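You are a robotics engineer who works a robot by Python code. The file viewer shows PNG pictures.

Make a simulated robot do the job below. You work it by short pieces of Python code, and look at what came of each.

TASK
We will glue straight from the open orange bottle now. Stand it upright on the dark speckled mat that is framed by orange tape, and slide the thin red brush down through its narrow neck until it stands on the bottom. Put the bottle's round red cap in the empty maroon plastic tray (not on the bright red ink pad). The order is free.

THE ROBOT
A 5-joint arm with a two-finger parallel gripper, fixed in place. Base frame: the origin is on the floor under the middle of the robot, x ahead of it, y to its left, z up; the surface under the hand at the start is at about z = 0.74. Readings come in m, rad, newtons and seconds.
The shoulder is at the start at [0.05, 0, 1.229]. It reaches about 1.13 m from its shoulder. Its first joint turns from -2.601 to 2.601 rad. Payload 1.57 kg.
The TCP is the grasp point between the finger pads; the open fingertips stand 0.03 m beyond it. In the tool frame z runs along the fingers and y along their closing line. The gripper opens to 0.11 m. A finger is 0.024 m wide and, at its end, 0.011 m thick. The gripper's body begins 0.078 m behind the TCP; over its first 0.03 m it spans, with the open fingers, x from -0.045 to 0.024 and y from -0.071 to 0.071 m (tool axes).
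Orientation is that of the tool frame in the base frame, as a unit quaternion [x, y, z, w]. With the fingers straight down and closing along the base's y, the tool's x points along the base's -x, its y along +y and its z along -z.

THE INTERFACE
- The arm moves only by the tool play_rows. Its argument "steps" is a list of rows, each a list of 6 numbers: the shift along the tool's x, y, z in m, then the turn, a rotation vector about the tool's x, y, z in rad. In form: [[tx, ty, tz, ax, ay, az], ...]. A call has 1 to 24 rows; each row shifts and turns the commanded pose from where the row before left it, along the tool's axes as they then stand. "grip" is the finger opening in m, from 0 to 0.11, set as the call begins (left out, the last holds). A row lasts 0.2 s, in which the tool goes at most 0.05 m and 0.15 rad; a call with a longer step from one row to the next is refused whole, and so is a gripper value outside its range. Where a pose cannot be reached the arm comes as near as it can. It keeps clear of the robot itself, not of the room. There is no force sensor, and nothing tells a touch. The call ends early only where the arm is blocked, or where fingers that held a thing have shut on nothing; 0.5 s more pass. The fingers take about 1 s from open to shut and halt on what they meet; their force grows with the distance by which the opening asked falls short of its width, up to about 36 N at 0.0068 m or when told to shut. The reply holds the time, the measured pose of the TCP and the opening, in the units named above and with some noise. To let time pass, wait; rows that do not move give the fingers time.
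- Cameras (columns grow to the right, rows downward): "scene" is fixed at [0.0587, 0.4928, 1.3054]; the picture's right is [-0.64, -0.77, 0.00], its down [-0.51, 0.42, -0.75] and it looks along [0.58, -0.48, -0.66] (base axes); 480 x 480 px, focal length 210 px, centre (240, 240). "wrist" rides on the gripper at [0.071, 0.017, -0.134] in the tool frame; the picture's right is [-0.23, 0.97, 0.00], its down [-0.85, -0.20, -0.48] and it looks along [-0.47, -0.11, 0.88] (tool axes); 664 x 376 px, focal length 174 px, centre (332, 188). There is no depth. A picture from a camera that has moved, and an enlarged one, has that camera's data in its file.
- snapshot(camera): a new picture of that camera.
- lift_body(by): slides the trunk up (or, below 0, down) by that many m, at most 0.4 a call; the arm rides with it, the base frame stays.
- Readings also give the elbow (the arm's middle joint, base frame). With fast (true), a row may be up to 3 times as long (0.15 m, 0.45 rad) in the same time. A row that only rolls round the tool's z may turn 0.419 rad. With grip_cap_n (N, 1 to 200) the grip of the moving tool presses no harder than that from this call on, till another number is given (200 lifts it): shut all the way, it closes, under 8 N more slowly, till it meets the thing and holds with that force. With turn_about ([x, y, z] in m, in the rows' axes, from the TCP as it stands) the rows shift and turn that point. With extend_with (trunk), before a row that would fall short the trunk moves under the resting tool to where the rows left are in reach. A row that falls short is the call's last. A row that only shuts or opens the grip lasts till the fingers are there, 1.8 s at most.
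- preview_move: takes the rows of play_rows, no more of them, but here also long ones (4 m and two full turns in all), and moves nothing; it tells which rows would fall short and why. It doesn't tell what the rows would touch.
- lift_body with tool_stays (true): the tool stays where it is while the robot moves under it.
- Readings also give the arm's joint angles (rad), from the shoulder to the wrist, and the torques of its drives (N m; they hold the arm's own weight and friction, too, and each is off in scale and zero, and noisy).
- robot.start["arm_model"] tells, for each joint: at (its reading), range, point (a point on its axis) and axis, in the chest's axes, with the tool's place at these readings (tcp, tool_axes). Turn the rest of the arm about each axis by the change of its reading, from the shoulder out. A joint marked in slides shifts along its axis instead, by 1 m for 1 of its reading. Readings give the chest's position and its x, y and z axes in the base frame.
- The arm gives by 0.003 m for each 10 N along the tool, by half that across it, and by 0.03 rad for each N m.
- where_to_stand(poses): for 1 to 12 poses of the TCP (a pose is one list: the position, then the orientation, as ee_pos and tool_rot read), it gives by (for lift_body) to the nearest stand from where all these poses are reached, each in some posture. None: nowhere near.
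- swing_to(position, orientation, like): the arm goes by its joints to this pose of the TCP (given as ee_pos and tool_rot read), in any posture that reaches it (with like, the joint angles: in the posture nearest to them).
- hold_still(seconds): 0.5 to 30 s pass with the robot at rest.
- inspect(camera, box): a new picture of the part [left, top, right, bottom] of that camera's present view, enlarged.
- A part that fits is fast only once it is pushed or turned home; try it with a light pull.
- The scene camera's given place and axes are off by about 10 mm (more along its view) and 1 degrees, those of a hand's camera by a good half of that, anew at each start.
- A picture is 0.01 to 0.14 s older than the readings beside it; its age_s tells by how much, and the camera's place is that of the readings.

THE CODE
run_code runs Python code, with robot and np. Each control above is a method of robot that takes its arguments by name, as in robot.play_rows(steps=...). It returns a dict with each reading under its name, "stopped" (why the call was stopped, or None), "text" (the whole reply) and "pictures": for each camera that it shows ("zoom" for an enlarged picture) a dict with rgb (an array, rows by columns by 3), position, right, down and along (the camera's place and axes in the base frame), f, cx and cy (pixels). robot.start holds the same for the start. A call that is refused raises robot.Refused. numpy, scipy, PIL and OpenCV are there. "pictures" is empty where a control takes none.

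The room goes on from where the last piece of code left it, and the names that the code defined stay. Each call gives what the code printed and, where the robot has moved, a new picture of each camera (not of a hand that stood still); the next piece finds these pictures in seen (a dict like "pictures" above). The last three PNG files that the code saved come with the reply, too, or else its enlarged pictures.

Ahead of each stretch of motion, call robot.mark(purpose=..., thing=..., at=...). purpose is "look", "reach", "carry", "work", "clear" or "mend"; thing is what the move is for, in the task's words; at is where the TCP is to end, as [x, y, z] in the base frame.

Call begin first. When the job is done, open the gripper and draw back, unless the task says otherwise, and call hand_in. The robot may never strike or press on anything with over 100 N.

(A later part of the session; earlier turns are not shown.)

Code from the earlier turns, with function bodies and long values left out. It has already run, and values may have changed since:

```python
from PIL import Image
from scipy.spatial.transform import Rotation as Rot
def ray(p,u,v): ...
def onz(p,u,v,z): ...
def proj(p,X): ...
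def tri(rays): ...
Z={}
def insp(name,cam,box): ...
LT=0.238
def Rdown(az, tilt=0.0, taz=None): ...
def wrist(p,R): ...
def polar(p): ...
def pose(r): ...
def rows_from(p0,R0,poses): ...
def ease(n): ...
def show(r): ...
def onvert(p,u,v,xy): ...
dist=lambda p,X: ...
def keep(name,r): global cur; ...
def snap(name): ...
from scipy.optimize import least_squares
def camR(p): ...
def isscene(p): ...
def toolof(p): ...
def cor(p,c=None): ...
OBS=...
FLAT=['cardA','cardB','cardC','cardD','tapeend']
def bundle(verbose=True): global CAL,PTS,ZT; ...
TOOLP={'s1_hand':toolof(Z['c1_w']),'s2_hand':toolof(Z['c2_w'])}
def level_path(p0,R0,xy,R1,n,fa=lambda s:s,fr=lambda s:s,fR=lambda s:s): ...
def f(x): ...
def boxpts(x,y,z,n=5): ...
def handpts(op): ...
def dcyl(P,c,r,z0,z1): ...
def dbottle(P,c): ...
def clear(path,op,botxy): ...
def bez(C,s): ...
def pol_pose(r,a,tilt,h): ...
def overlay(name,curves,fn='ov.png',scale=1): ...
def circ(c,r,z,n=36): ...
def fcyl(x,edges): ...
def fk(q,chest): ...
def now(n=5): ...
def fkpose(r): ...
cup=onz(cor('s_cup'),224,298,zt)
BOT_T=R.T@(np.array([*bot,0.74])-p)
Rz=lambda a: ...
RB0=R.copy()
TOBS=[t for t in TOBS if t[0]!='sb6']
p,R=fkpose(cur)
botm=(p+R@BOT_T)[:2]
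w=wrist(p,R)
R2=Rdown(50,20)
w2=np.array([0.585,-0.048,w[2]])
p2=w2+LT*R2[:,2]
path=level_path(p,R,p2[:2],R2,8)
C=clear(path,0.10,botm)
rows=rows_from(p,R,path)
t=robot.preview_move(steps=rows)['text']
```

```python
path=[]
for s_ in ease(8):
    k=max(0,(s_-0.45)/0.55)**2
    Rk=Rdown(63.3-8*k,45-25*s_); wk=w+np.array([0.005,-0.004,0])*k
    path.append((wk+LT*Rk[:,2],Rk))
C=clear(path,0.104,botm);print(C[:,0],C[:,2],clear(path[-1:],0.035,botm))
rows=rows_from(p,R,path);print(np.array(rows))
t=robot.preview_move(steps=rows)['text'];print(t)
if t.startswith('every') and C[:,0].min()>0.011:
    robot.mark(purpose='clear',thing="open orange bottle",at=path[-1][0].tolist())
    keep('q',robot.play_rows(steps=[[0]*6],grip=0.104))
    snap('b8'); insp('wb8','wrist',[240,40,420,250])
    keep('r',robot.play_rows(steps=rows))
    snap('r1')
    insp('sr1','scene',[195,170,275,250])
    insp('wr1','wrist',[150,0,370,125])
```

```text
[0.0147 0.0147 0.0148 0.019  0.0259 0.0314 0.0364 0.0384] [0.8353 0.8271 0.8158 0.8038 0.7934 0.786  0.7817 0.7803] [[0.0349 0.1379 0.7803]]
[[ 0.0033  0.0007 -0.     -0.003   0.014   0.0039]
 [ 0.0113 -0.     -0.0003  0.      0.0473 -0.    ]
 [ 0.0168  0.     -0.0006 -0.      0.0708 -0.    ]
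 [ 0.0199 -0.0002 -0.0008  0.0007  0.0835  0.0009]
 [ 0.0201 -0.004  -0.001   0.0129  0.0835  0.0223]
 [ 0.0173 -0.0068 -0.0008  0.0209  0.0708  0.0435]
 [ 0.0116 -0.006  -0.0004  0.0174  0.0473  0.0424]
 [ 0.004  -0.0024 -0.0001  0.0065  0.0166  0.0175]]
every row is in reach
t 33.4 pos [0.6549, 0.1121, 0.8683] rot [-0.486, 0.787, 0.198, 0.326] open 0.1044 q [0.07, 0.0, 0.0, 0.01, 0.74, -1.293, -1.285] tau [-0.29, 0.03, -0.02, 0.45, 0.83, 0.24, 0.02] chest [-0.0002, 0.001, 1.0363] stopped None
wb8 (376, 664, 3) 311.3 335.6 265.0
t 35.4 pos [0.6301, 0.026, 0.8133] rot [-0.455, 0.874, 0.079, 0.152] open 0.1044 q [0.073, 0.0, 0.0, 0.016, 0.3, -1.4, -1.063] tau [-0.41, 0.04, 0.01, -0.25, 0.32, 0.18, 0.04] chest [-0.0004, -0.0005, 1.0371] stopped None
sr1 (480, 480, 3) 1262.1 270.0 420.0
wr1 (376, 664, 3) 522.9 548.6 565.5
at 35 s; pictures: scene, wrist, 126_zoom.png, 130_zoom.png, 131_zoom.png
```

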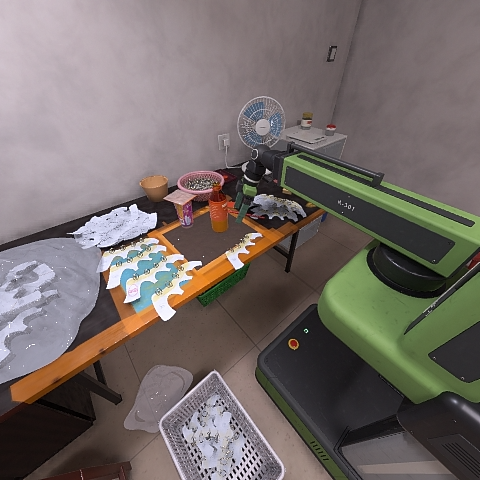

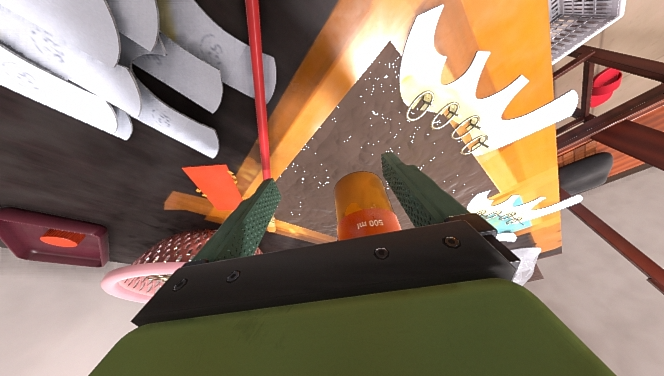

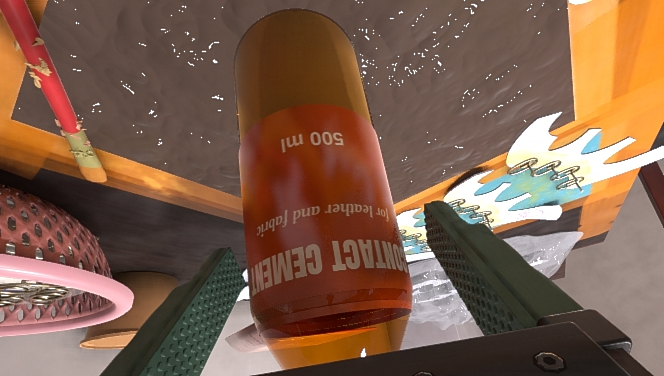

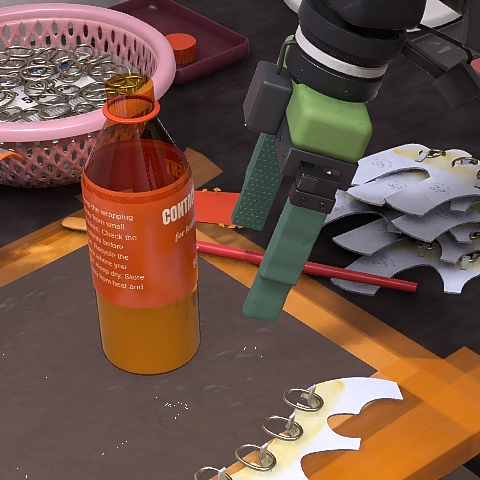

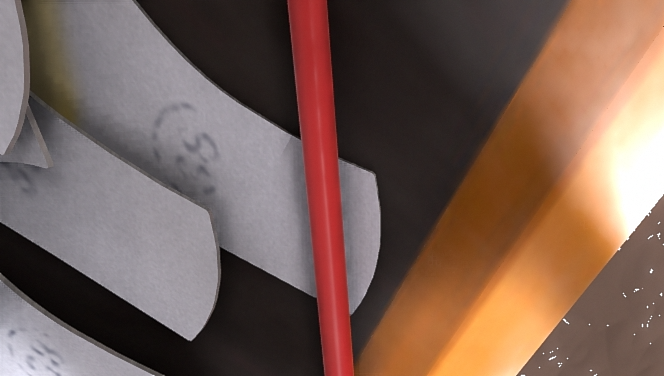

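```python
OBS['pap1']=[('s_brush',374,266),('wr1',376,174),('w_brush',265,90)]
OBS['pap2a']=[('s_brush',371,227),('wr1',209,210),('w_brush',225,144)]
OBS['pap2b']=[('s_brush',332,209),('wr1',191,342),('w_brush',226,187)]
OBS['pap3a']=[('s_brush',318,199),('r1_w',215,129),('w_brush',242,202)]
OBS['pap3b']=[('s_brush',280,187),('r1_w',212.5,159),('w_brush',244,236)]
OBS['matNR']=[('s_mat',430,237),('r1_w',391,40),('sr1',377,375)];FLAT.append('matNR')
bundle()
E,T=PTS['brushend'],PTS['brushtip']; bd=(T-E)/np.linalg.norm(T-E); bn=np.array([-bd[1],bd[0],0])
bc=lambda X:np.array([(X-E)@bd,(X-E)@bn,X[2]])
print(np.linalg.norm(T-E),np.degrees(np.arctan2(bd[1],bd[0])))
for k in ['pap1','pap2a','pap2b','pap3a','pap3b']: print(k,bc(PTS[k]))
for uv in [(288,2),(327,2),(302,140),(337,140),(324,374),(354,374)]: print(bc(onz(cor('wr1'),*uv,0.747)))
for uv in [(352,316),(381,230),(222,249),(317,298),(302,140)]: print('pap',bc(onz(cor('wr1'),*uv,0.742)))
```

```text
res captop w2_cap 0.0015
 res captop w3_cap 0.0011
 res cardA w1_cap 0.0016
 res cardD w1_cap 0.002
 res cardD b1_w 0.0016
 res brushtip w_brush 0.0022
 res brushtip wb5 0.0014
 res ferr w_brush 0.0031
 res tapeend w1_cap 0.0014
 res trayFL w1_bot 0.0023
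 res pap3b w_brush 0.0019
 res matNR sr1 0.0024
 tool w2_cap 0.0008
 tool w2_cap 0.001
 tool w_cap 0.0003
 tool w_cap 0.0008
 tool s2_hand 0.0018
 tool s2_hand 0.001
 tool s1_hand 0.0017
 tool s1_hand 0.002
 tool s6_tray 0.0035
cal [ 0.0035 -0.0028  0.0097  0.0066 -0.0022  0.0008 -0.003  -0.0038 -0.0211 -0.0171  0.0024  0.012 ] zt 0.7398993230580792 fx 0.011554691966127977 cost 62.57849704234626
captop [ 0.55   -0.3516  0.7528]
cardA [ 0.7196 -0.4227  0.7399]
cardB [ 0.6437 -0.4144  0.7399]
cardC [ 0.6298 -0.5415  0.7401]
cardD [ 0.7049 -0.5488  0.7405]
brushend [ 0.5771 -0.0793  0.7457]
brushtip [0.8344 0.077  0.742 ]
ferr [0.7835 0.0455 0.7443]
tapeend [ 0.4592 -0.436   0.7394]
ring0 [ 0.8341 -0.276   0.9302]
mouth0 [ 0.8348 -0.2765  0.9469]
trayFR [ 1.1232 -0.2296  0.7522]
trayFL [ 1.1216 -0.1314  0.7545]
trayNR [ 0.9656 -0.229   0.759 ]
matFR [0.8012 0.0217 0.74  ]
pap1 [ 0.5973 -0.0532  0.7397]
pap2a [ 0.6286 -0.0797  0.7479]
pap2b [ 0.6663 -0.0727  0.7474]
pap3a [ 0.6751 -0.0662  0.7548]
pap3b [ 0.7114 -0.0574  0.7533]
matNR [0.5299 0.0061 0.7396]
0.3011045441441142 31.284354163120856
pap1 [0.0309 0.0119 0.7397]
pap2a [ 0.0439 -0.0271  0.7479]
pap2b [ 0.0797 -0.0407  0.7474]
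pap3a [ 0.0905 -0.0397  0.7548]
pap3b [ 0.1261 -0.051   0.7533]
[ 0.0032 -0.0031  0.747 ]
[0.0017 0.0045 0.747 ]
[ 0.0257 -0.0034  0.747 ]
[0.0242 0.0045 0.747 ]
[ 0.0843 -0.0047  0.747 ]
[0.0829 0.0043 0.747 ]
pap [0.0671 0.004  0.742 ]
pap [0.0427 0.0131 0.742 ]
pap [ 0.0547 -0.0286  0.742 ]
pap [ 0.0635 -0.0055  0.742 ]
pap [ 0.0267 -0.0047  0.742 ]
at 35 s; pictures: none, as the robot has not moved
```

```python
SG=0.075
G=E+bd*SG; azb=np.degrees(np.arctan2(bd[1],bd[0]))-0.1; Rg=Rdown(azb,0)
p,R=fkpose(cur)
path=level_path(p,R,G[:2],Rg,8)
C=clear(path,0.104,botm);print(C[:,0],C[:,2])
rows=rows_from(p,R,path);print(np.linalg.norm(np.array(rows)[:,3:],axis=1).max())
t=robot.preview_move(steps=rows)['text'];print(t)
if t.startswith('every'):
    robot.mark(purpose='reach',thing="thin red brush",at=[G[0],G[1],0.772])
    keep('s',robot.play_rows(steps=rows,grip=0.028)); print(path[-1][0],Rot.from_matrix(Rg).as_quat())
    snap('r2')
    insp('sr2','scene',[205,175,285,255])
    insp('wr2','wrist',[220,50,420,240])
```

```text
[0.0384 0.0402 0.0383 0.0348 0.0342 0.0361 0.0384 0.0394] [0.7797 0.7766 0.773  0.77   0.7685 0.7684 0.7689 0.7692]
0.10325440232918558
every row is in reach
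t 37.7 pos [0.6424, -0.0418, 0.7975] rot [-0.268, 0.963, 0.002, 0.001] open 0.0283 q [0.072, 0.0, 0.0, 0.073, 0.005, -1.571, -0.614] tau [-0.53, 0.04, 0.0, 0.12, 0.06, -0.07, -0.01] chest [-0.0004, -0.0003, 1.0365] stopped None
[ 0.6412 -0.0404  0.7992] [-0.2688  0.9632  0.      0.    ]
sr2 (480, 480, 3) 1262.1 210.0 390.0
wr2 (376, 664, 3) 344.0 355.7 273.1
at 38 s; pictures: scene, wrist, 137_zoom.png, 138_zoom.png
```

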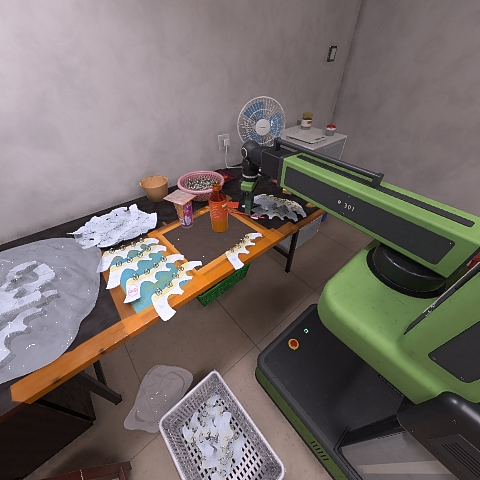

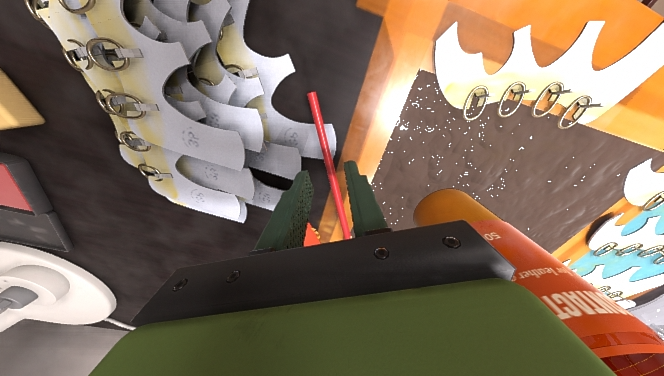

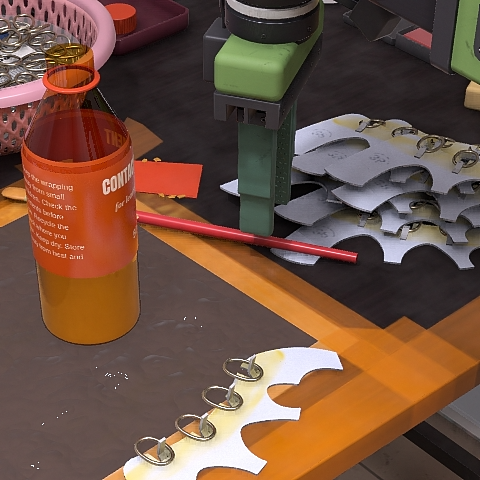

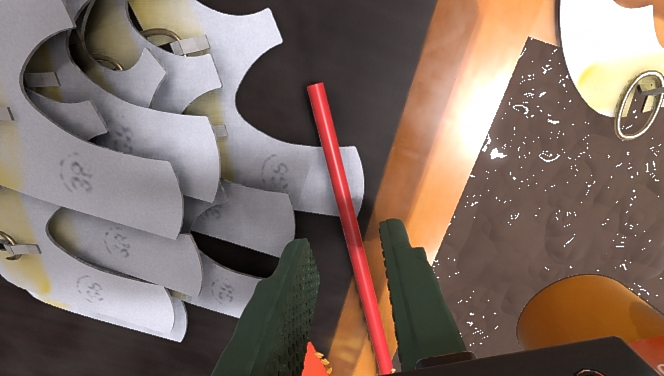

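```python
OBS['brushend'].append(('wr2',314.5,85))
OBS['pap1'].append(('wr2',355,146.5));OBS['matNR'].append(('wr2',528,37));OBS['pap2a'].append(('wr2',288,193))
bundle(False); print(ZT,PTS['brushend'],PTS['pap1'],PTS['matNR'],PTS['brushtip'])
tp,tR=toolof(Z['wr2']);print(tp,fkpose(cur)[0])
for uv in [(314.5,85),(341,190),(383,365),(355,146.5),(360,215),(337,214)]: print(tR.T@(onz(cor('wr2'),*uv,0.745)-tp))
```

```text
0.7398219543490567 [ 0.577  -0.079   0.7456] [ 0.5972 -0.0532  0.7399] [0.5299 0.0059 0.7395] [0.8341 0.077  0.7421]
[ 0.6412 -0.0425  0.799 ] [ 0.6419 -0.0416  0.7982]
[0.0739 0.0019 0.0538]
[0.0248 0.0017 0.054 ]
[-0.0987 -0.0002  0.0543]
[0.044  0.0137 0.054 ]
[0.0094 0.0083 0.054 ]
[ 0.0128 -0.0036  0.054 ]
at 38 s; pictures: none, as the robot has not moved
```

```python
keep('t',robot.lift_body(by=-0.027))
snap('r3'); insp('wr3','wrist',[270,85,390,240])
keep('u',robot.play_rows(steps=[[0]*6],grip=0.0,grip_cap_n=25))
snap('r4'); GR=cur
insp('wr4','wrist',[270,85,390,240])
insp('sr4','scene',[205,175,285,255])
```

```text
t 38.6 pos [0.6416, -0.0407, 0.7711] rot [-0.268, 0.963, 0.001, 0.002] open 0.0283 q [0.07, 0.0, 0.0, 0.073, 0.003, -1.571, -0.613] tau [-0.08, 0.04, 0.01, -0.22, 0.0, 0.0, 0.0] chest [-0.0009, 0.0002, 1.0092] stopped None
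wr3 (376, 664, 3) 421.7 336.9 249.9
t 39.9 pos [0.642, -0.0411, 0.7713] rot [-0.268, 0.963, 0.001, 0.002] open 0.0076 q [0.072, 0.0, 0.0, 0.073, 0.003, -1.569, -0.614] tau [-0.22, 0.03, -0.01, -0.37, -0.08, 0.01, 0.04] chest [-0.0009, 0.0002, 1.0094] stopped None
wr4 (376, 664, 3) 421.7 336.9 249.9
sr4 (480, 480, 3) 1262.1 210.0 390.0
at 40 s; pictures: scene, wrist, 143_zoom.png, 147_zoom.png, 148_zoom.png
```

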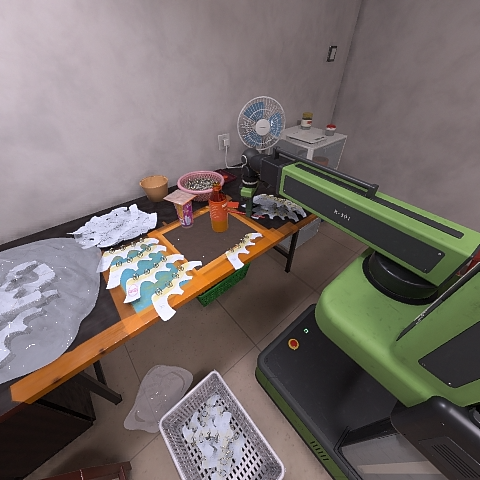

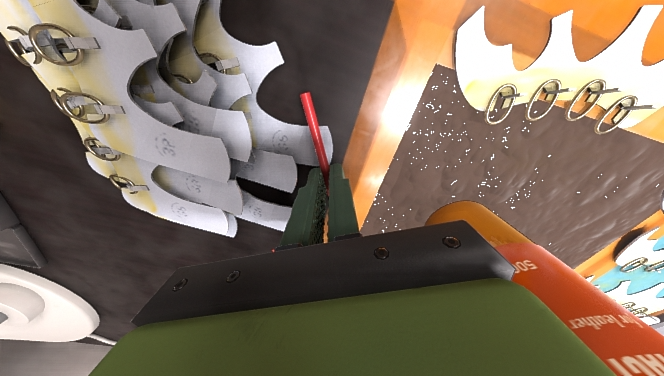

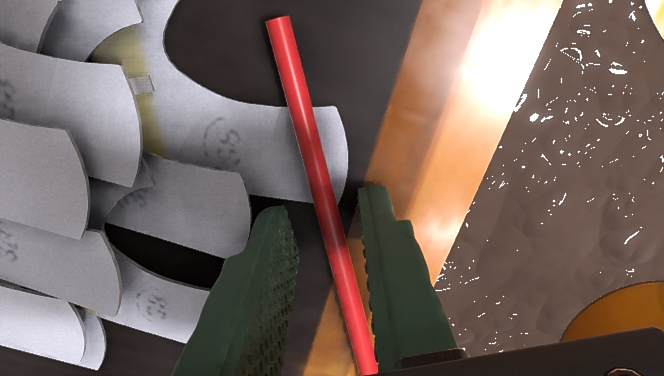

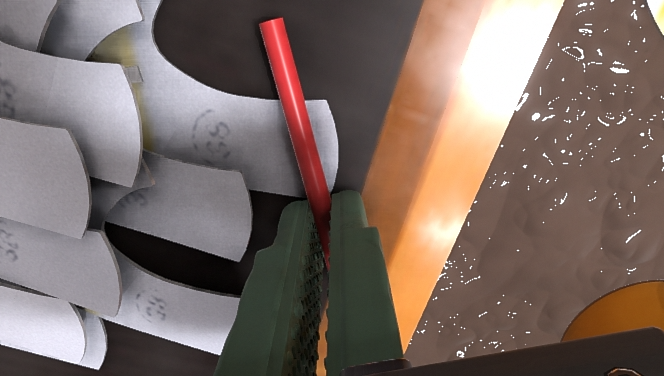

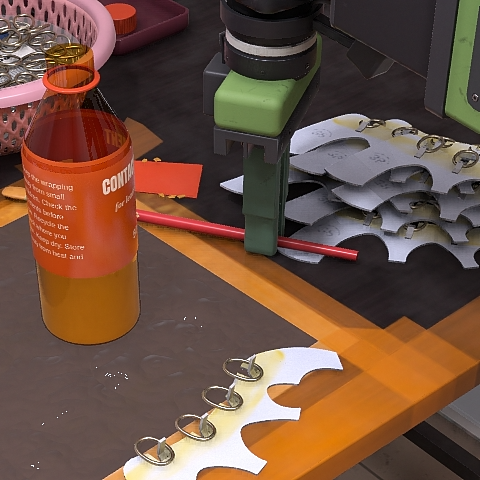

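```python
def up(name,box,k,fn):
    im=Image.fromarray(Z[name]['rgb']).crop(box); im.resize((im.width*k,im.height*k),Image.BICUBIC).save(fn)
# torus fit: rays tangent to the rim tube
sil=[('s_tray',43,255),('s_tray',326,245),('s_tray',185,183),('s_tray',280,195),('s_tray',190,323),('s_tray',110,316),('s_tray',280,299),('c1_w',548,135),('c1_w',565,149),('c1_w',664,122),('c6_w',385,20),('c6_w',400,85),('c6_w',425,115),('c6_w',470,130),('c7_w',471,140),('c7_w',485,180),('c7_w',520,204),('c7_w',580,211),
('b1_w',467,160),('b1_w',480,169),('b1_w',664,117),('b5_w',221,170),('b5_w',160,190),('b5_w',0,172),('b5_w',0,93),('b5_w',100,107),('b6_w',219,205),('b6_w',100,227),('b6_w',0,170)]
aa=np.linspace(0,2*np.pi,2000)
def f(x):
    Cc=np.c_[x[0]+x[2]*np.cos(aa),x[1]+x[2]*np.sin(aa),np.full_like(aa,x[3])]; out=[]
    for n,u,v in sil:
        o,d=ray(cor(n),u,v); m=np.linalg.norm(np.cross(Cc-o,d),axis=1).min()
        sg=np.sign(np.linalg.norm(onz(cor(n),u,v,x[3])[:2]-x[:2])-x[2]); out.append(sg*m-x[4])
    return out
s=least_squares(f,[0.945,0.02,0.113,0.822,0.007],diff_step=1e-3,x_scale=0.01);print(s.x,s.fun)
p,R=fkpose(cur); TIP_T=np.array([-0.227,0,0.027]); tip=p+R@TIP_T
print(tip,'gap to rim',np.linalg.norm(tip[:2]-s.x[:2])-s.x[2]-s.x[4]); BK=s.x
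```

```text
[0.9419 0.0201 0.1131 0.8214 0.0065] [-0.0008 -0.0005 -0.001  -0.0016  0.0011 -0.0007  0.0008  0.0018  0.0009  0.0077 -0.0005  0.0001 -0.0006 -0.0006  0.0008 -0.0007 -0.0026 -0.0025
  0.0012  0.001   0.0003  0.0005 -0.002   0.0059 -0.0014 -0.0015  0.0009 -0.0058 -0.0003]
[0.8365 0.0756 0.7453] gap to rim -0.0005166738103258572
at 40 s; pictures: none, as the robot has not moved
```

```python
robot.mark(purpose='carry',thing="thin red brush",at=[0.649,0.094,1.205])
keep('v',robot.lift_body(by=0.04))
snap('r5')
insp('wr5','wrist',[270,85,390,240])
insp('sr5','scene',[195,165,315,285])
```

```text
t 41.0 pos [0.6405, -0.0411, 0.8121] rot [-0.268, 0.963, 0.001, 0.001] open 0.0076 q [0.07, 0.0, 0.0, 0.073, 0.003, -1.571, -0.614] tau [0.34, 0.04, -0.02, -0.16, 0.01, 0.01, 0.0] chest [-0.0, 0.0003, 1.0501] stopped None
wr5 (376, 664, 3) 421.7 336.9 249.9
sr5 (480, 480, 3) 841.4 180.0 300.0
at 41 s; pictures: scene, wrist, 153_zoom.png, 154_zoom.png
```

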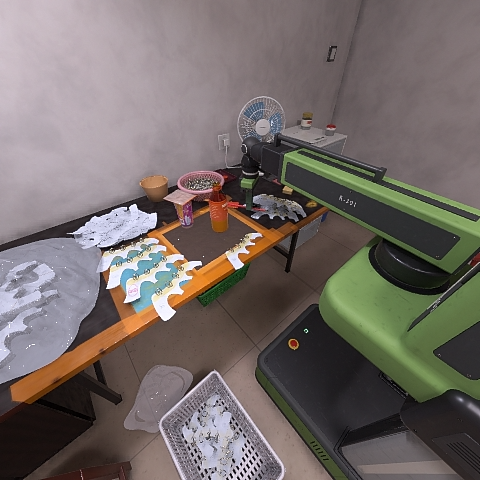

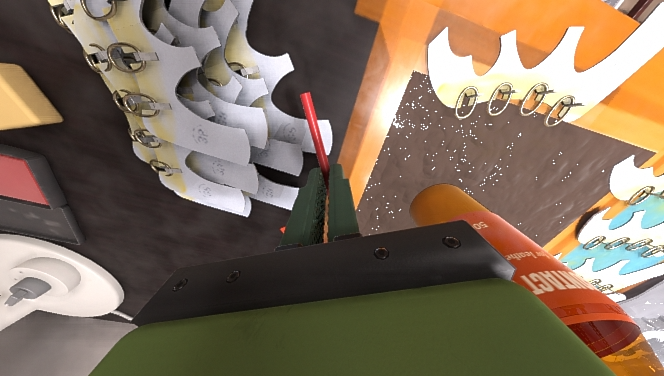

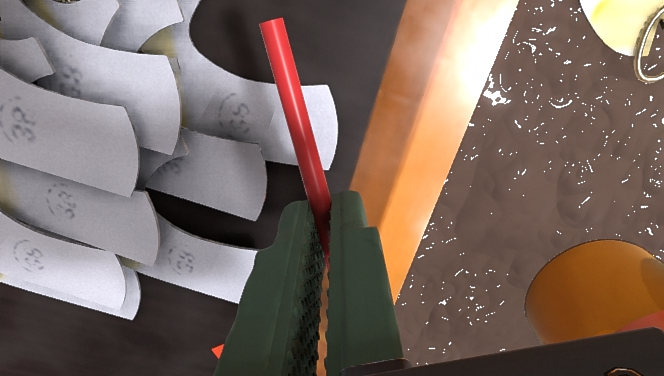

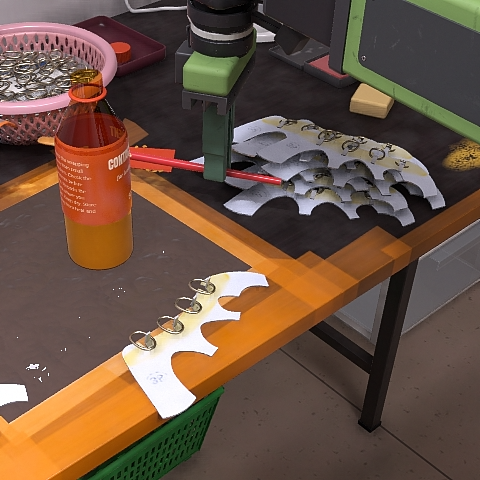

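```python
insp('sr5t','scene',[180,165,260,245]); TOOLP['sr5t']=fkpose(cur); TOOLP['sr5']=fkpose(cur)
e=np.diff(np.r_[0,ease(3)])*0.04
keep('w',robot.play_rows(steps=[[float(x),0,0,0,0,0] for x in e]))
snap('r6'); insp('sr6t','scene',[200,165,280,245]); TOOLP['sr6t']=fkpose(cur)
keep('x',robot.lift_body(by=0.152))
snap('r7'); insp('sr7t','scene',[200,120,280,200]); TOOLP['sr7t']=fkpose(cur)
insp('smouth','scene',[176,160,256,240])
insp('wr7','wrist',[330,110,560,270])
```

```text
sr5t (480, 480, 3) 1262.1 360.0 450.0
t 42.0 pos [0.6074, -0.0609, 0.8117] rot [-0.268, 0.963, 0.001, 0.002] open 0.0076 q [0.112, 0.0, 0.0, 0.04, 0.003, -1.569, -0.654] tau [0.42, 0.04, -0.03, 0.25, -0.08, -0.07, -0.01] chest [-0.0, 0.0003, 1.0499] stopped None
sr6t (480, 480, 3) 1262.1 240.0 450.0
t 44.2 pos [0.6062, -0.062, 0.9651] rot [-0.268, 0.963, 0.001, 0.001] open 0.0076 q [0.112, 0.0, 0.0, 0.04, 0.002, -1.571, -0.654] tau [-0.22, 0.03, 0.0, -0.14, 0.01, 0.02, 0.0] chest [0.0003, -0.0, 1.201] stopped None
sr7t (480, 480, 3) 1262.1 240.0 720.0
smouth (480, 480, 3) 1262.1 384.0 480.0
wr7 (376, 664, 3) 408.5 66.5 183.3
at 44 s; pictures: scene, wrist, 164_zoom.png, 165_zoom.png, 166_zoom.png
```

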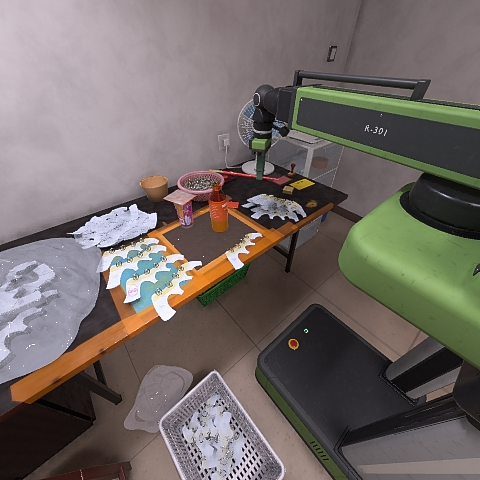

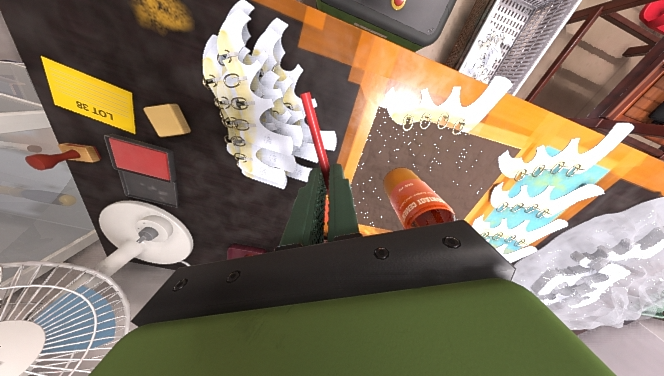

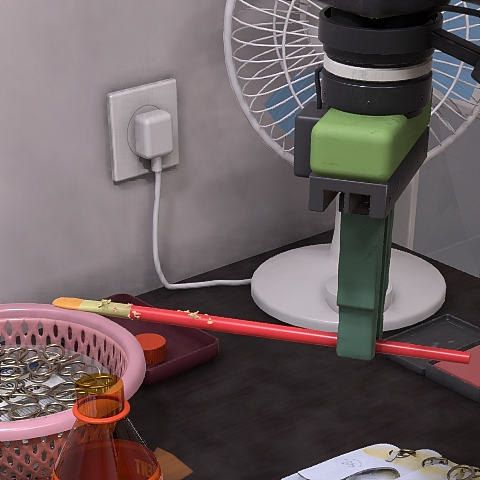

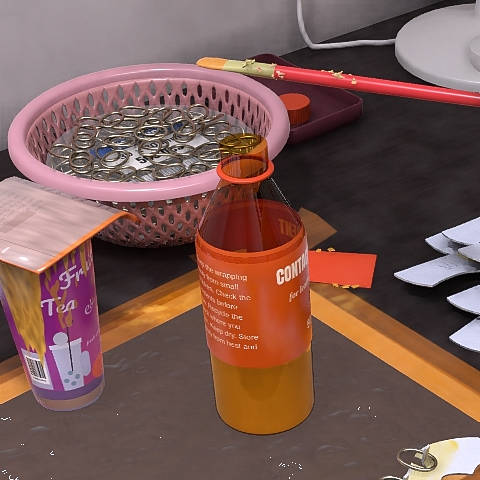

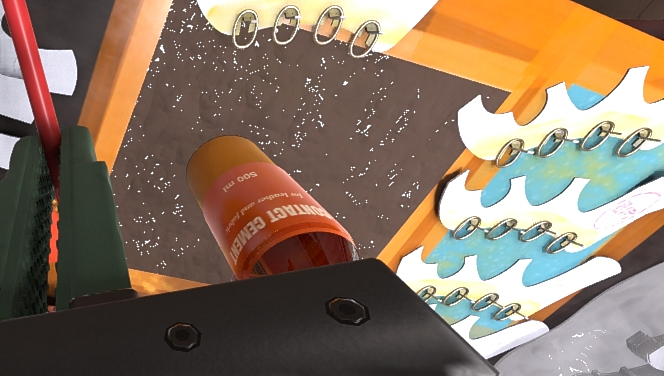

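```python
def on_tool_plane(name,u,v,tp,tR,y=0.0):
    o,d=ray(cor(name),u,v); o=tR.T@(o-tp); d=tR.T@d; return o+d*(y-o[1])/d[1]
tp,tR=TOOLP['sr7t']
for uv in [(52.5,301),(131,311.5),(336,339.5),(469,358)]: print(on_tool_plane('sr7t',*uv,tp,tR))
for uv in [(336,355.5),(374,360)]: print('finger',on_tool_plane('sr7t',*uv,tp,tR,0.0148))
edges2=[('wr7',186,178),('wr7',236,275),('wr7',258,146),('wr7',355,240),('smouth',216,400),('smouth',314,395),('smouth',195,240),('smouth',307,235),('wb8',234,70),('wb8',247,280),('wb8',358,55),('wb8',408,255),('r1_w',334.5,190),('r1_w',337,235),('r1_w',383,182),('r1_w',399,225),('wr5',526,295)]
s=least_squares(fcyl,[*botm,0.036],args=(edges2,));print(s.x,s.fun,botm)
print('ring',onvert(cor('smouth'),245.5,170,botm),'mouth',onvert(cor('smouth'),243.5,143.5,botm),'base',onz(cor('smouth'),265,402,0.74))
up('smouth',(200,110,290,200),9,'m.png')
overlay('smouth',[circ(botm,0.0355,0.74),circ(botm,0.015,0.947),circ(botm,0.018,0.93)],scale=2)
```

```text
[-0.2238  0.      0.0265]
[-0.1635  0.      0.0257]
[-0.0152  0.      0.0242]
[0.0746 0.     0.0235]
finger [-0.0108  0.0148  0.028 ]
finger [0.015  0.0148 0.0272]
[0.6553 0.113  0.0351] [-0.0013  0.0011  0.0006  0.      0.0007 -0.0003  0.0014  0.0011  0.0014  0.0025 -0.0009 -0.0001  0.0001  0.0033 -0.0004 -0.001  -0.0083] [0.6584 0.1189]
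ring [0.6548 0.1132 0.9326] mouth [0.6546 0.113  0.9507] base [0.6621 0.1097 0.74  ]
at 44 s; pictures: m.png, ov.png
```

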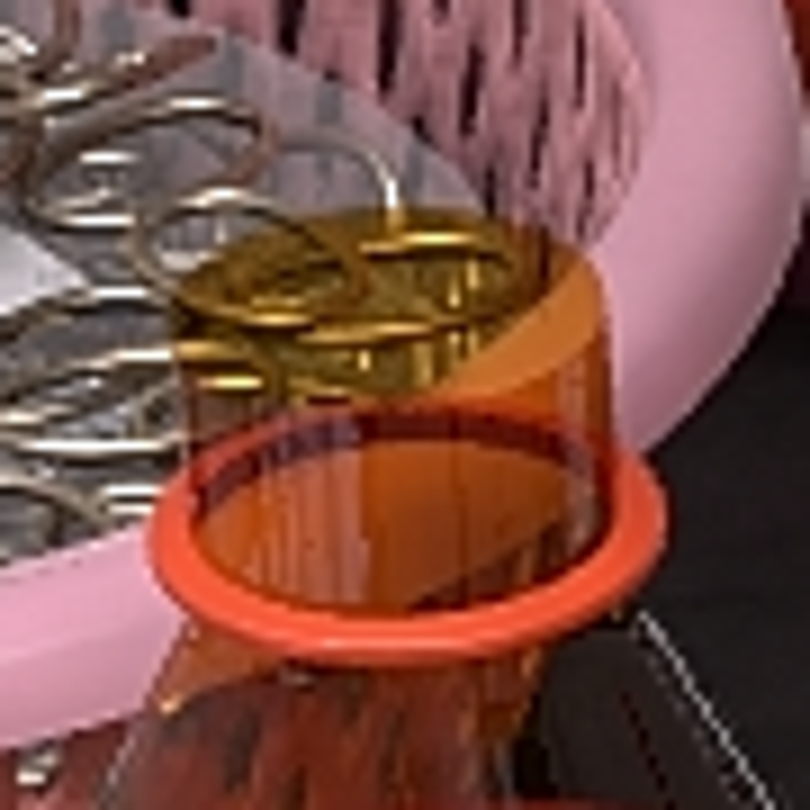

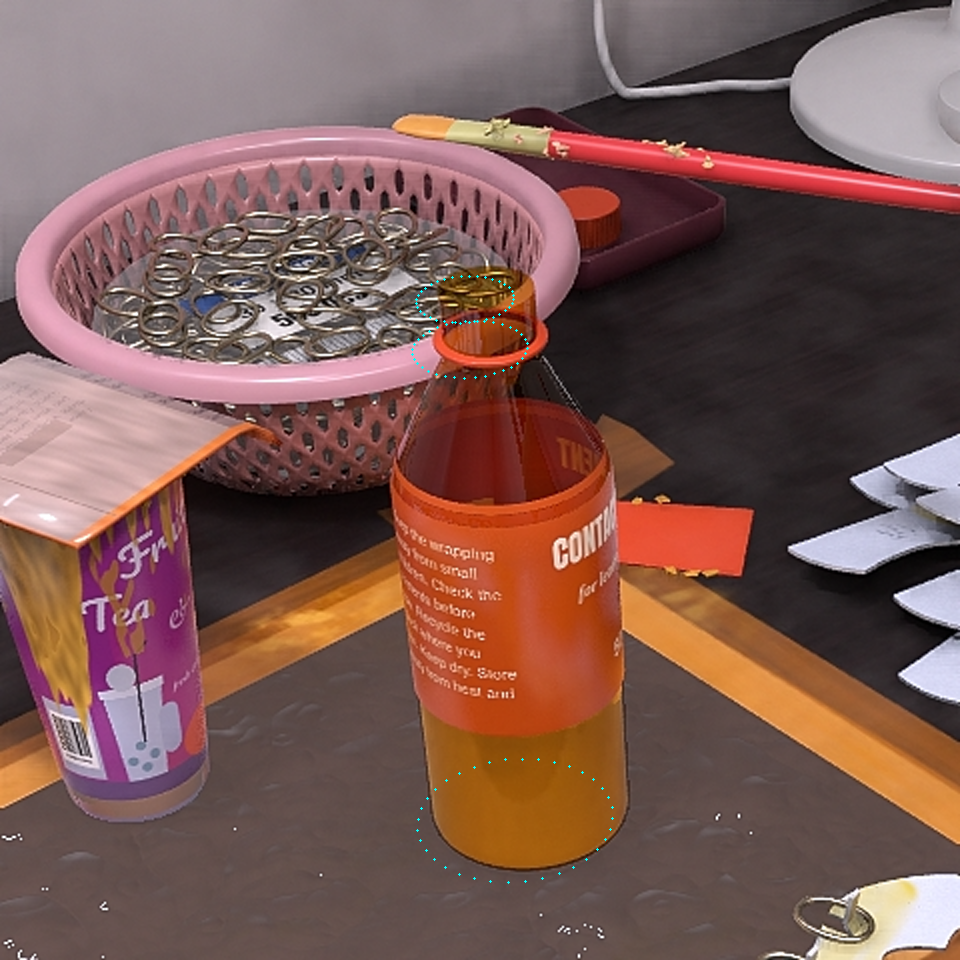

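```python
M=np.array([0.6553,0.1131,0.9495])
TIP_T=np.array([-0.224,0,0.0275]); END_T=np.array([0.0746,0,0.0245])
AZI=72
Rf=Rdown(AZI+180,89.4,AZI); print(Rf, Rf@(TIP_T-END_T))
p,R=fkpose(cur); h=wrist(p,R)[2]
pf=M-Rf@TIP_T; wf=wrist(pf,Rf); pf[2]+=h-wf[2]; print(pf,polar(wf),'tip',pf+Rf@TIP_T)
q0=np.array(cur['joint angles']); ch=[0,0,cur['chest position'][2]]
idx=[0,3,4,5,6]
def fk2(q):
    P,R=fk(q,ch);U,_,Vt=np.linalg.svd(R);return P,U@Vt
def ik(pt,Rt,qi):
    def f(x):
        q=np.zeros(7);q[idx]=x;P,R=fk2(q);return np.r_[(P-pt)[:2],0.3*Rot.from_matrix(Rt.T@R).as_rotvec()]
    s=least_squares(f,np.array(qi)[idx]);q=np.zeros(7);q[idx]=s.x;return q,s.cost
q1,c=ik(pf,Rf,[0.25,0,0,0.015,1.57,-1.5,1.57]);print(q0,q1,c)
path=[]
for s_ in ease(24):
    fr=np.full(7,s_);fr[4]=1-(1-s_)**1.4
    path.append(fk2(q0+fr*(q1-q0)))
for P,Rk in path:
    Bp=P+np.linspace(TIP_T,END_T,40)@Rk.T; Hp=P+handpts(0.008)@Rk.T
    print(Bp[0],'bottle %.3f basket %.3f cup %.3f fan %.3f hand-bottle %.3f'%(dbottle(Bp-[0,0,0.003],M[:2]),dcyl(Bp,BK[:2],0.12,0.74,0.83),dcyl(Bp,cup[:2],0.075,0.74,0.885),dcyl(Bp,np.array([0.97,-0.40]),0.14,0.74,1.17),dbottle(Hp,M[:2])))
rows=rows_from(*fk2(q0),path);print(np.linalg.norm(np.array(rows)[:,:3],axis=1).max(),np.linalg.norm(np.array(rows)[:,3:],axis=1).max())
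```

```text
[[ 0.0032  0.9511  0.309 ]
 [ 0.01   -0.309   0.951 ]
 [ 0.9999 -0.     -0.0105]] [-0.     -0.0001 -0.2986]
[0.6475 0.0892 1.1993] (np.float64(0.5418888070967142), np.float64(-14.72756968432397)) tip [0.6553 0.1131 0.975 ]
[ 0.112  0.     0.     0.04   0.002 -1.571 -0.654] [ 0.2562  0.      0.      0.0215  1.5603 -1.5127  1.5713] 5.383911952395503e-18
[0.7999 0.0537 0.9371] bottle 0.098 basket 0.110 cup 0.100 fan 0.337 hand-bottle 0.127
[0.8039 0.054  0.9409] bottle 0.098 basket 0.113 cup 0.102 fan 0.338 hand-bottle 0.125
[0.8101 0.0539 0.947 ] bottle 0.097 basket 0.118 cup 0.107 fan 0.338 hand-bottle 0.115
[0.818  0.053  0.9549] bottle 0.094 basket 0.125 cup 0.114 fan 0.337 hand-bottle 0.104
[0.8265 0.0504 0.9636] bottle 0.089 basket 0.133 cup 0.123 fan 0.333 hand-bottle 0.091
[0.8347 0.0459 0.9722] bottle 0.082 basket 0.140 cup 0.129 fan 0.326 hand-bottle 0.077
[0.8414 0.0395 0.9794] bottle 0.070 basket 0.147 cup 0.134 fan 0.318 hand-bottle 0.061
[0.8456 0.032  0.9841] bottle 0.058 basket 0.153 cup 0.137 fan 0.310 hand-bottle 0.049
[0.8465 0.0245 0.9855] bottle 0.052 basket 0.156 cup 0.139 fan 0.302 hand-bottle 0.050
[0.8435 0.0185 0.9836] bottle 0.059 basket 0.154 cup 0.141 fan 0.297 hand-bottle 0.053
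[0.8364 0.0154 0.9789] bottle 0.072 basket 0.149 cup 0.144 fan 0.296 hand-bottle 0.066
[0.8254 0.0164 0.9724] bottle 0.085 basket 0.142 cup 0.144 fan 0.301 hand-bottle 0.086
[0.811  0.0217 0.9657] bottle 0.095 basket 0.136 cup 0.140 fan 0.311 hand-bottle 0.109
[0.7939 0.0308 0.9601] bottle 0.098 basket 0.133 cup 0.130 fan 0.325 hand-bottle 0.132
[0.775  0.0428 0.9566] bottle 0.094 basket 0.136 cup 0.118 fan 0.344 hand-bottle 0.154
[0.7552 0.0563 0.9555] bottle 0.085 basket 0.144 cup 0.107 fan 0.364 hand-bottle 0.173
[0.7354 0.0699 0.9568] bottle 0.070 basket 0.157 cup 0.101 fan 0.385 hand-bottle 0.185
[0.7165 0.0823 0.9598] bottle 0.053 basket 0.173 cup 0.099 fan 0.405 hand-bottle 0.197
[0.6992 0.093  0.9637] bottle 0.035 basket 0.189 cup 0.101 fan 0.422 hand-bottle 0.208
[0.6842 0.1013 0.9676] bottle 0.023 basket 0.204 cup 0.105 fan 0.437 hand-bottle 0.216
[0.672  0.1072 0.9708] bottle 0.021 basket 0.216 cup 0.109 fan 0.448 hand-bottle 0.221
[0.6629 0.1108 0.973 ] bottle 0.023 basket 0.225 cup 0.114 fan 0.456 hand-bottle 0.224
[0.6572 0.1127 0.974 ] bottle 0.024 basket 0.230 cup 0.116 fan 0.461 hand-bottle 0.225
[0.6553 0.1131 0.9742] bottle 0.024 basket 0.232 cup 0.117 fan 0.462 hand-bottle 0.225
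0.023814297314371947 0.18989839669493647
at 44 s; pictures: none, as the robot has not moved
```

```python
def qs(s_):
    fr=np.full(7,s_);fr[4]=1-(1-s_)**1.3; return q0+fr*(q1-q0)
ss=np.linspace(0,1,201); RR=[fk2(qs(x))[1] for x in ss]
L=np.r_[0,np.cumsum([Rot.from_matrix(a.T@b).magnitude() for a,b in zip(RR[:-1],RR[1:])])]
def trap(n,k):
    v=np.minimum(1,np.minimum((np.arange(n)+.5)/k,(n-np.arange(n)-.5)/k)); return np.cumsum(v)/v.sum()
path=[fk2(qs(min(1,x))) for x in np.interp(trap(24,4.5)*L[-1],L,ss)]
cl=[[dbottle(P+np.linspace(TIP_T,END_T,40)@Rk.T-[0,0,0.003],M[:2]),dbottle(P+handpts(0.008)@Rk.T,M[:2])] for P,Rk in path];print(np.min(cl,0))
rows=rows_from(*fk2(q0),path);mx=np.linalg.norm(np.array(rows)[:,3:],axis=1).max();print(L[-1],mx)
t=robot.preview_move(steps=rows)['text'];print(t)
if t.startswith('every') and mx<0.15 and np.min(cl)>0.014:
    robot.mark(purpose='carry',thing="thin red brush",at=pf.tolist())
    keep('y',robot.play_rows(steps=rows)); print(path[-1][0],Rot.from_matrix(Rf).as_quat())
    snap('i1')
    insp('si1a','scene',[140,85,260,205]); TOOLP['si1a']=fkpose(cur)
    insp('si1','scene',[175,135,255,215]); TOOLP['si1']=fkpose(cur)
    insp('wi1','wrist',[270,85,390,240])
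```

```text
[0.0203 0.0496]
2.8362902728140256 0.14501751689072168
every row is in reach
t 49.4 pos [0.6459, 0.0888, 1.1994] rot [0.574, 0.42, 0.569, -0.413] open 0.0076 q [0.255, 0.0, 0.0, 0.021, 1.559, -1.513, 1.569] tau [-0.21, 0.03, 0.01, -0.02, 1.47, 0.1, 0.02] chest [0.0003, -0.0, 1.201] stopped None
[0.6475 0.0892 1.1985] [ 0.575   0.4178  0.5691 -0.4134]
si1a (480, 480, 3) 841.4 400.0 620.0
si1 (480, 480, 3) 1262.1 390.0 630.0
wi1 (376, 664, 3) 421.7 336.9 249.9
at 49 s; pictures: scene, wrist, 172_zoom.png, 173_zoom.png, 174_zoom.png
```

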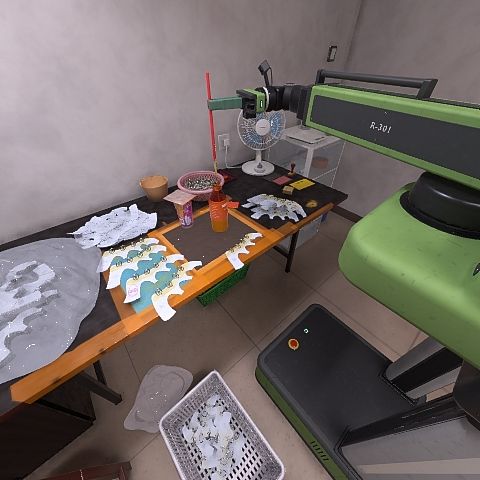

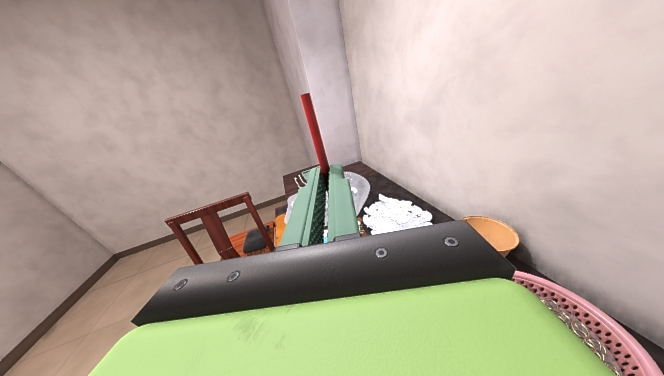

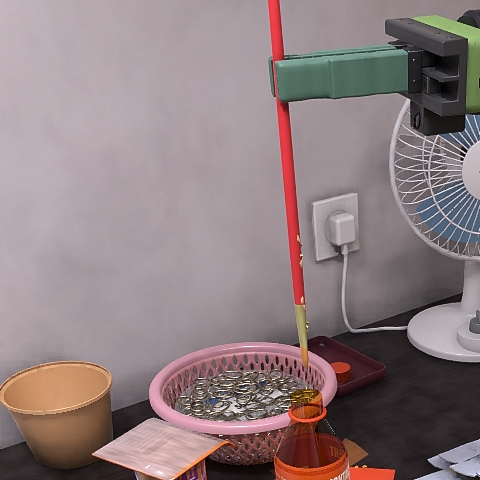

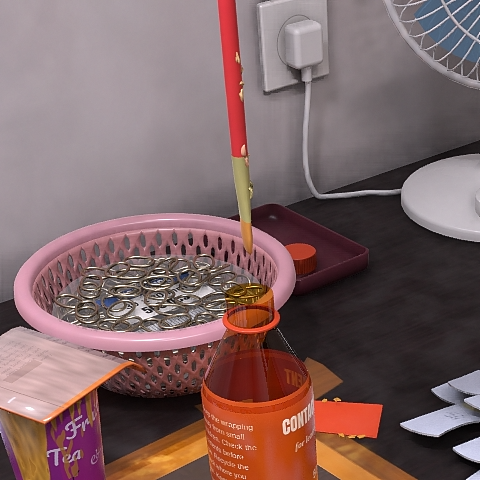

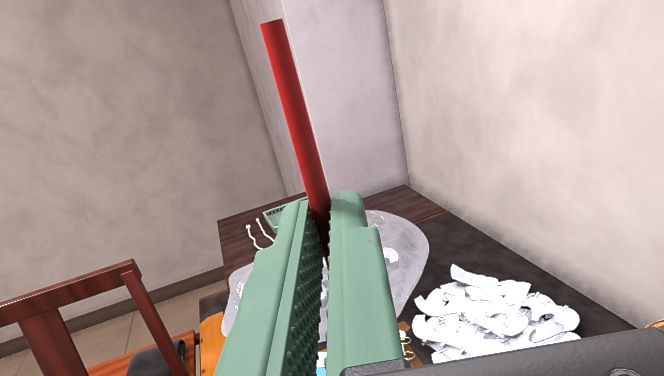

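```python
tp,tR=fkpose(cur); print('tip fk',tp+tR@TIP_T,'grip',tp+tR@[0,0,0.0252],'M',M)
for n,uv in [('si1',(249,252)),('si1',(239.5,157)),('si1',(226,0)),('si1a',(284,104)),('si1a',(274,0))]:
    X=on_tool_plane(n,*uv,tp,tR); print(X,tp+tR@X,onvert(cor(n),*uv,M[:2]))
print('ring',onvert(cor('si1'),251.5,320,M[:2]))
# the handle's end as the wrist camera sees it: is the brush parallel to the pads?
for n in ('wr4','wi1'):
    a,b_=toolof(Z[n])
    for uv in [(270.5,22),(315.5,185)]:
        o,d=ray(cor(n),*uv);o=b_.T@(o-a);d=b_.T@d;print(n,o+d*(0.025-o[2])/d[2])
overlay('si1',[circ(M,0.0145,0.9495),[np.array([M[0],M[1],z]) for z in np.arange(0.93,1.12,0.005)]],scale=2)
up('si1',(205,215,305,345),8,'m.png')
```

```text
tip fk [0.6548 0.1131 0.9743] grip [0.6542 0.1136 1.1983] M [0.6553 0.1131 0.9495]
[-0.2209  0.      0.0253] [0.6541 0.111  0.9775] [0.654  0.1111 0.9775]
[-0.1629  0.      0.0253] [0.6542 0.1117 1.0354] [0.6543 0.1116 1.0353]
[-0.0794  0.      0.0242] [0.6539 0.1117 1.1189] [0.6542 0.1114 1.1188]
[-0.0137  0.      0.0221] [0.6533 0.1104 1.1847] [0.6535 0.1103 1.1846]
[0.0485 0.     0.022 ] [0.6533 0.1112 1.2468] [0.6538 0.1108 1.2467]
ring [0.6552 0.1129 0.9324]
wr4 [ 0.0734 -0.0003  0.025 ]
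wr4 [ 0.0189 -0.      0.025 ]
wi1 [ 0.0734 -0.0003  0.025 ]
wi1 [ 0.0189 -0.      0.025 ]
at 49 s; pictures: ov.png, m.png
```

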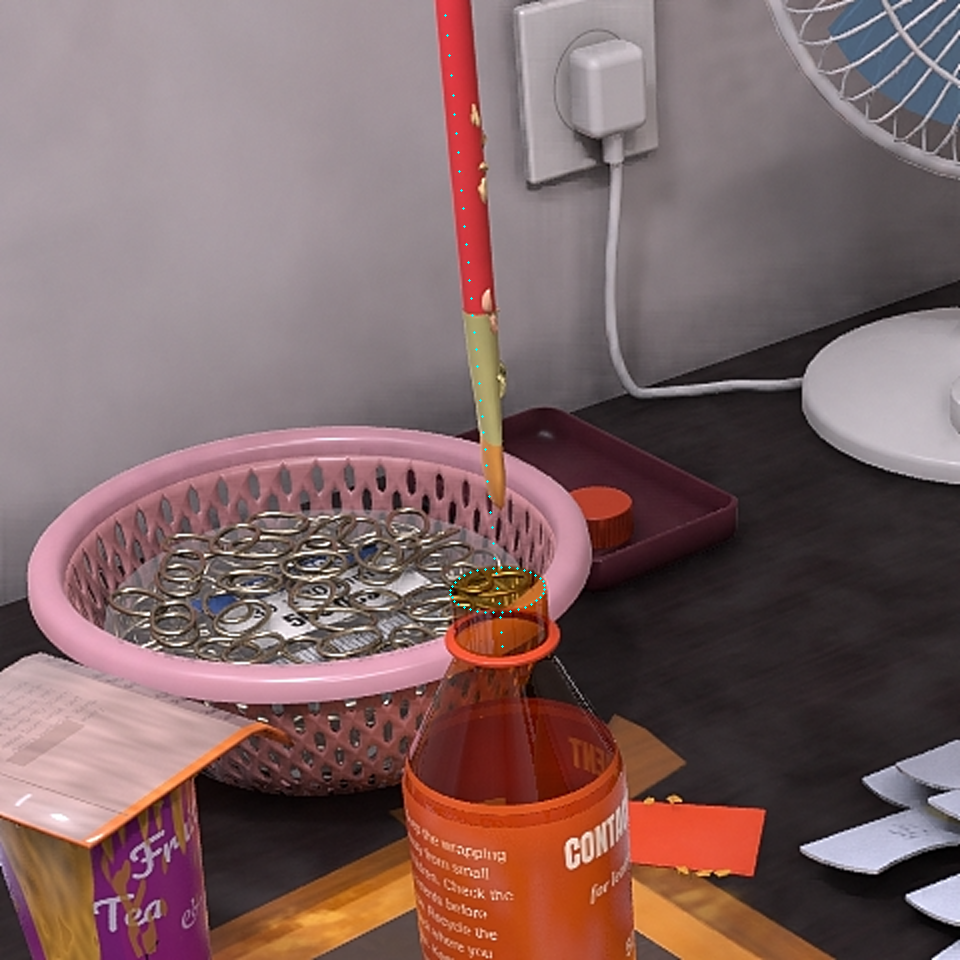

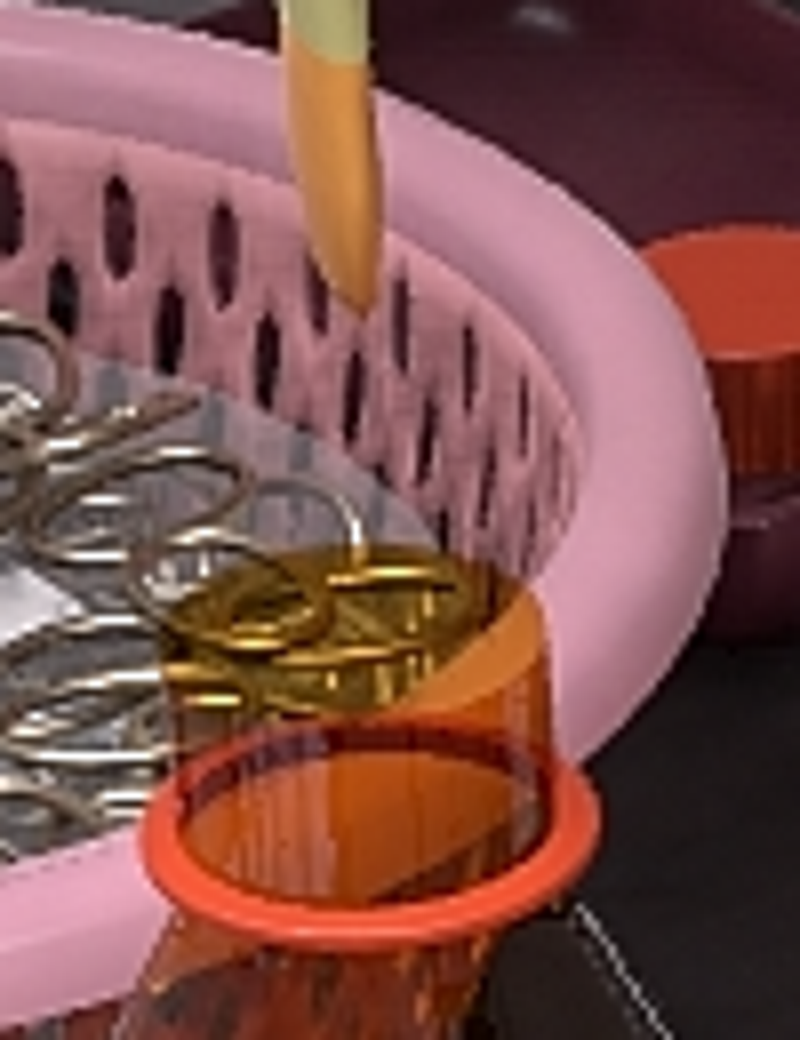

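```python
robot.mark(purpose='work',thing="thin red brush",at=[float(tp[0]),float(tp[1]),0.969])
keep('z',robot.lift_body(by=-0.045))
snap('i2')
insp('si2','scene',[175,135,255,215]); insp('wi2','wrist',[270,85,390,240])
up('si2',(205,230,305,360),7,'m.png')
Image.fromarray(Z['wi2']['rgb']).save('w.png')
tp,tR=fkpose(cur); print('tip fk',tp+tR@TIP_T)
```

```text
t 50.4 pos [0.6461, 0.0891, 1.1521] rot [0.574, 0.418, 0.57, -0.413] open 0.0076 q [0.257, 0.0, 0.0, 0.021, 1.562, -1.513, 1.569] tau [-0.23, 0.03, 0.02, 0.25, 1.29, 0.03, 0.01] chest [0.0007, 0.0002, 1.1558] stopped None
si2 (480, 480, 3) 1262.1 390.0 630.0
wi2 (376, 664, 3) 421.7 336.9 249.9
tip fk [0.6551 0.1131 0.9289]
at 50 s; pictures: scene, wrist, m.png, w.png
```

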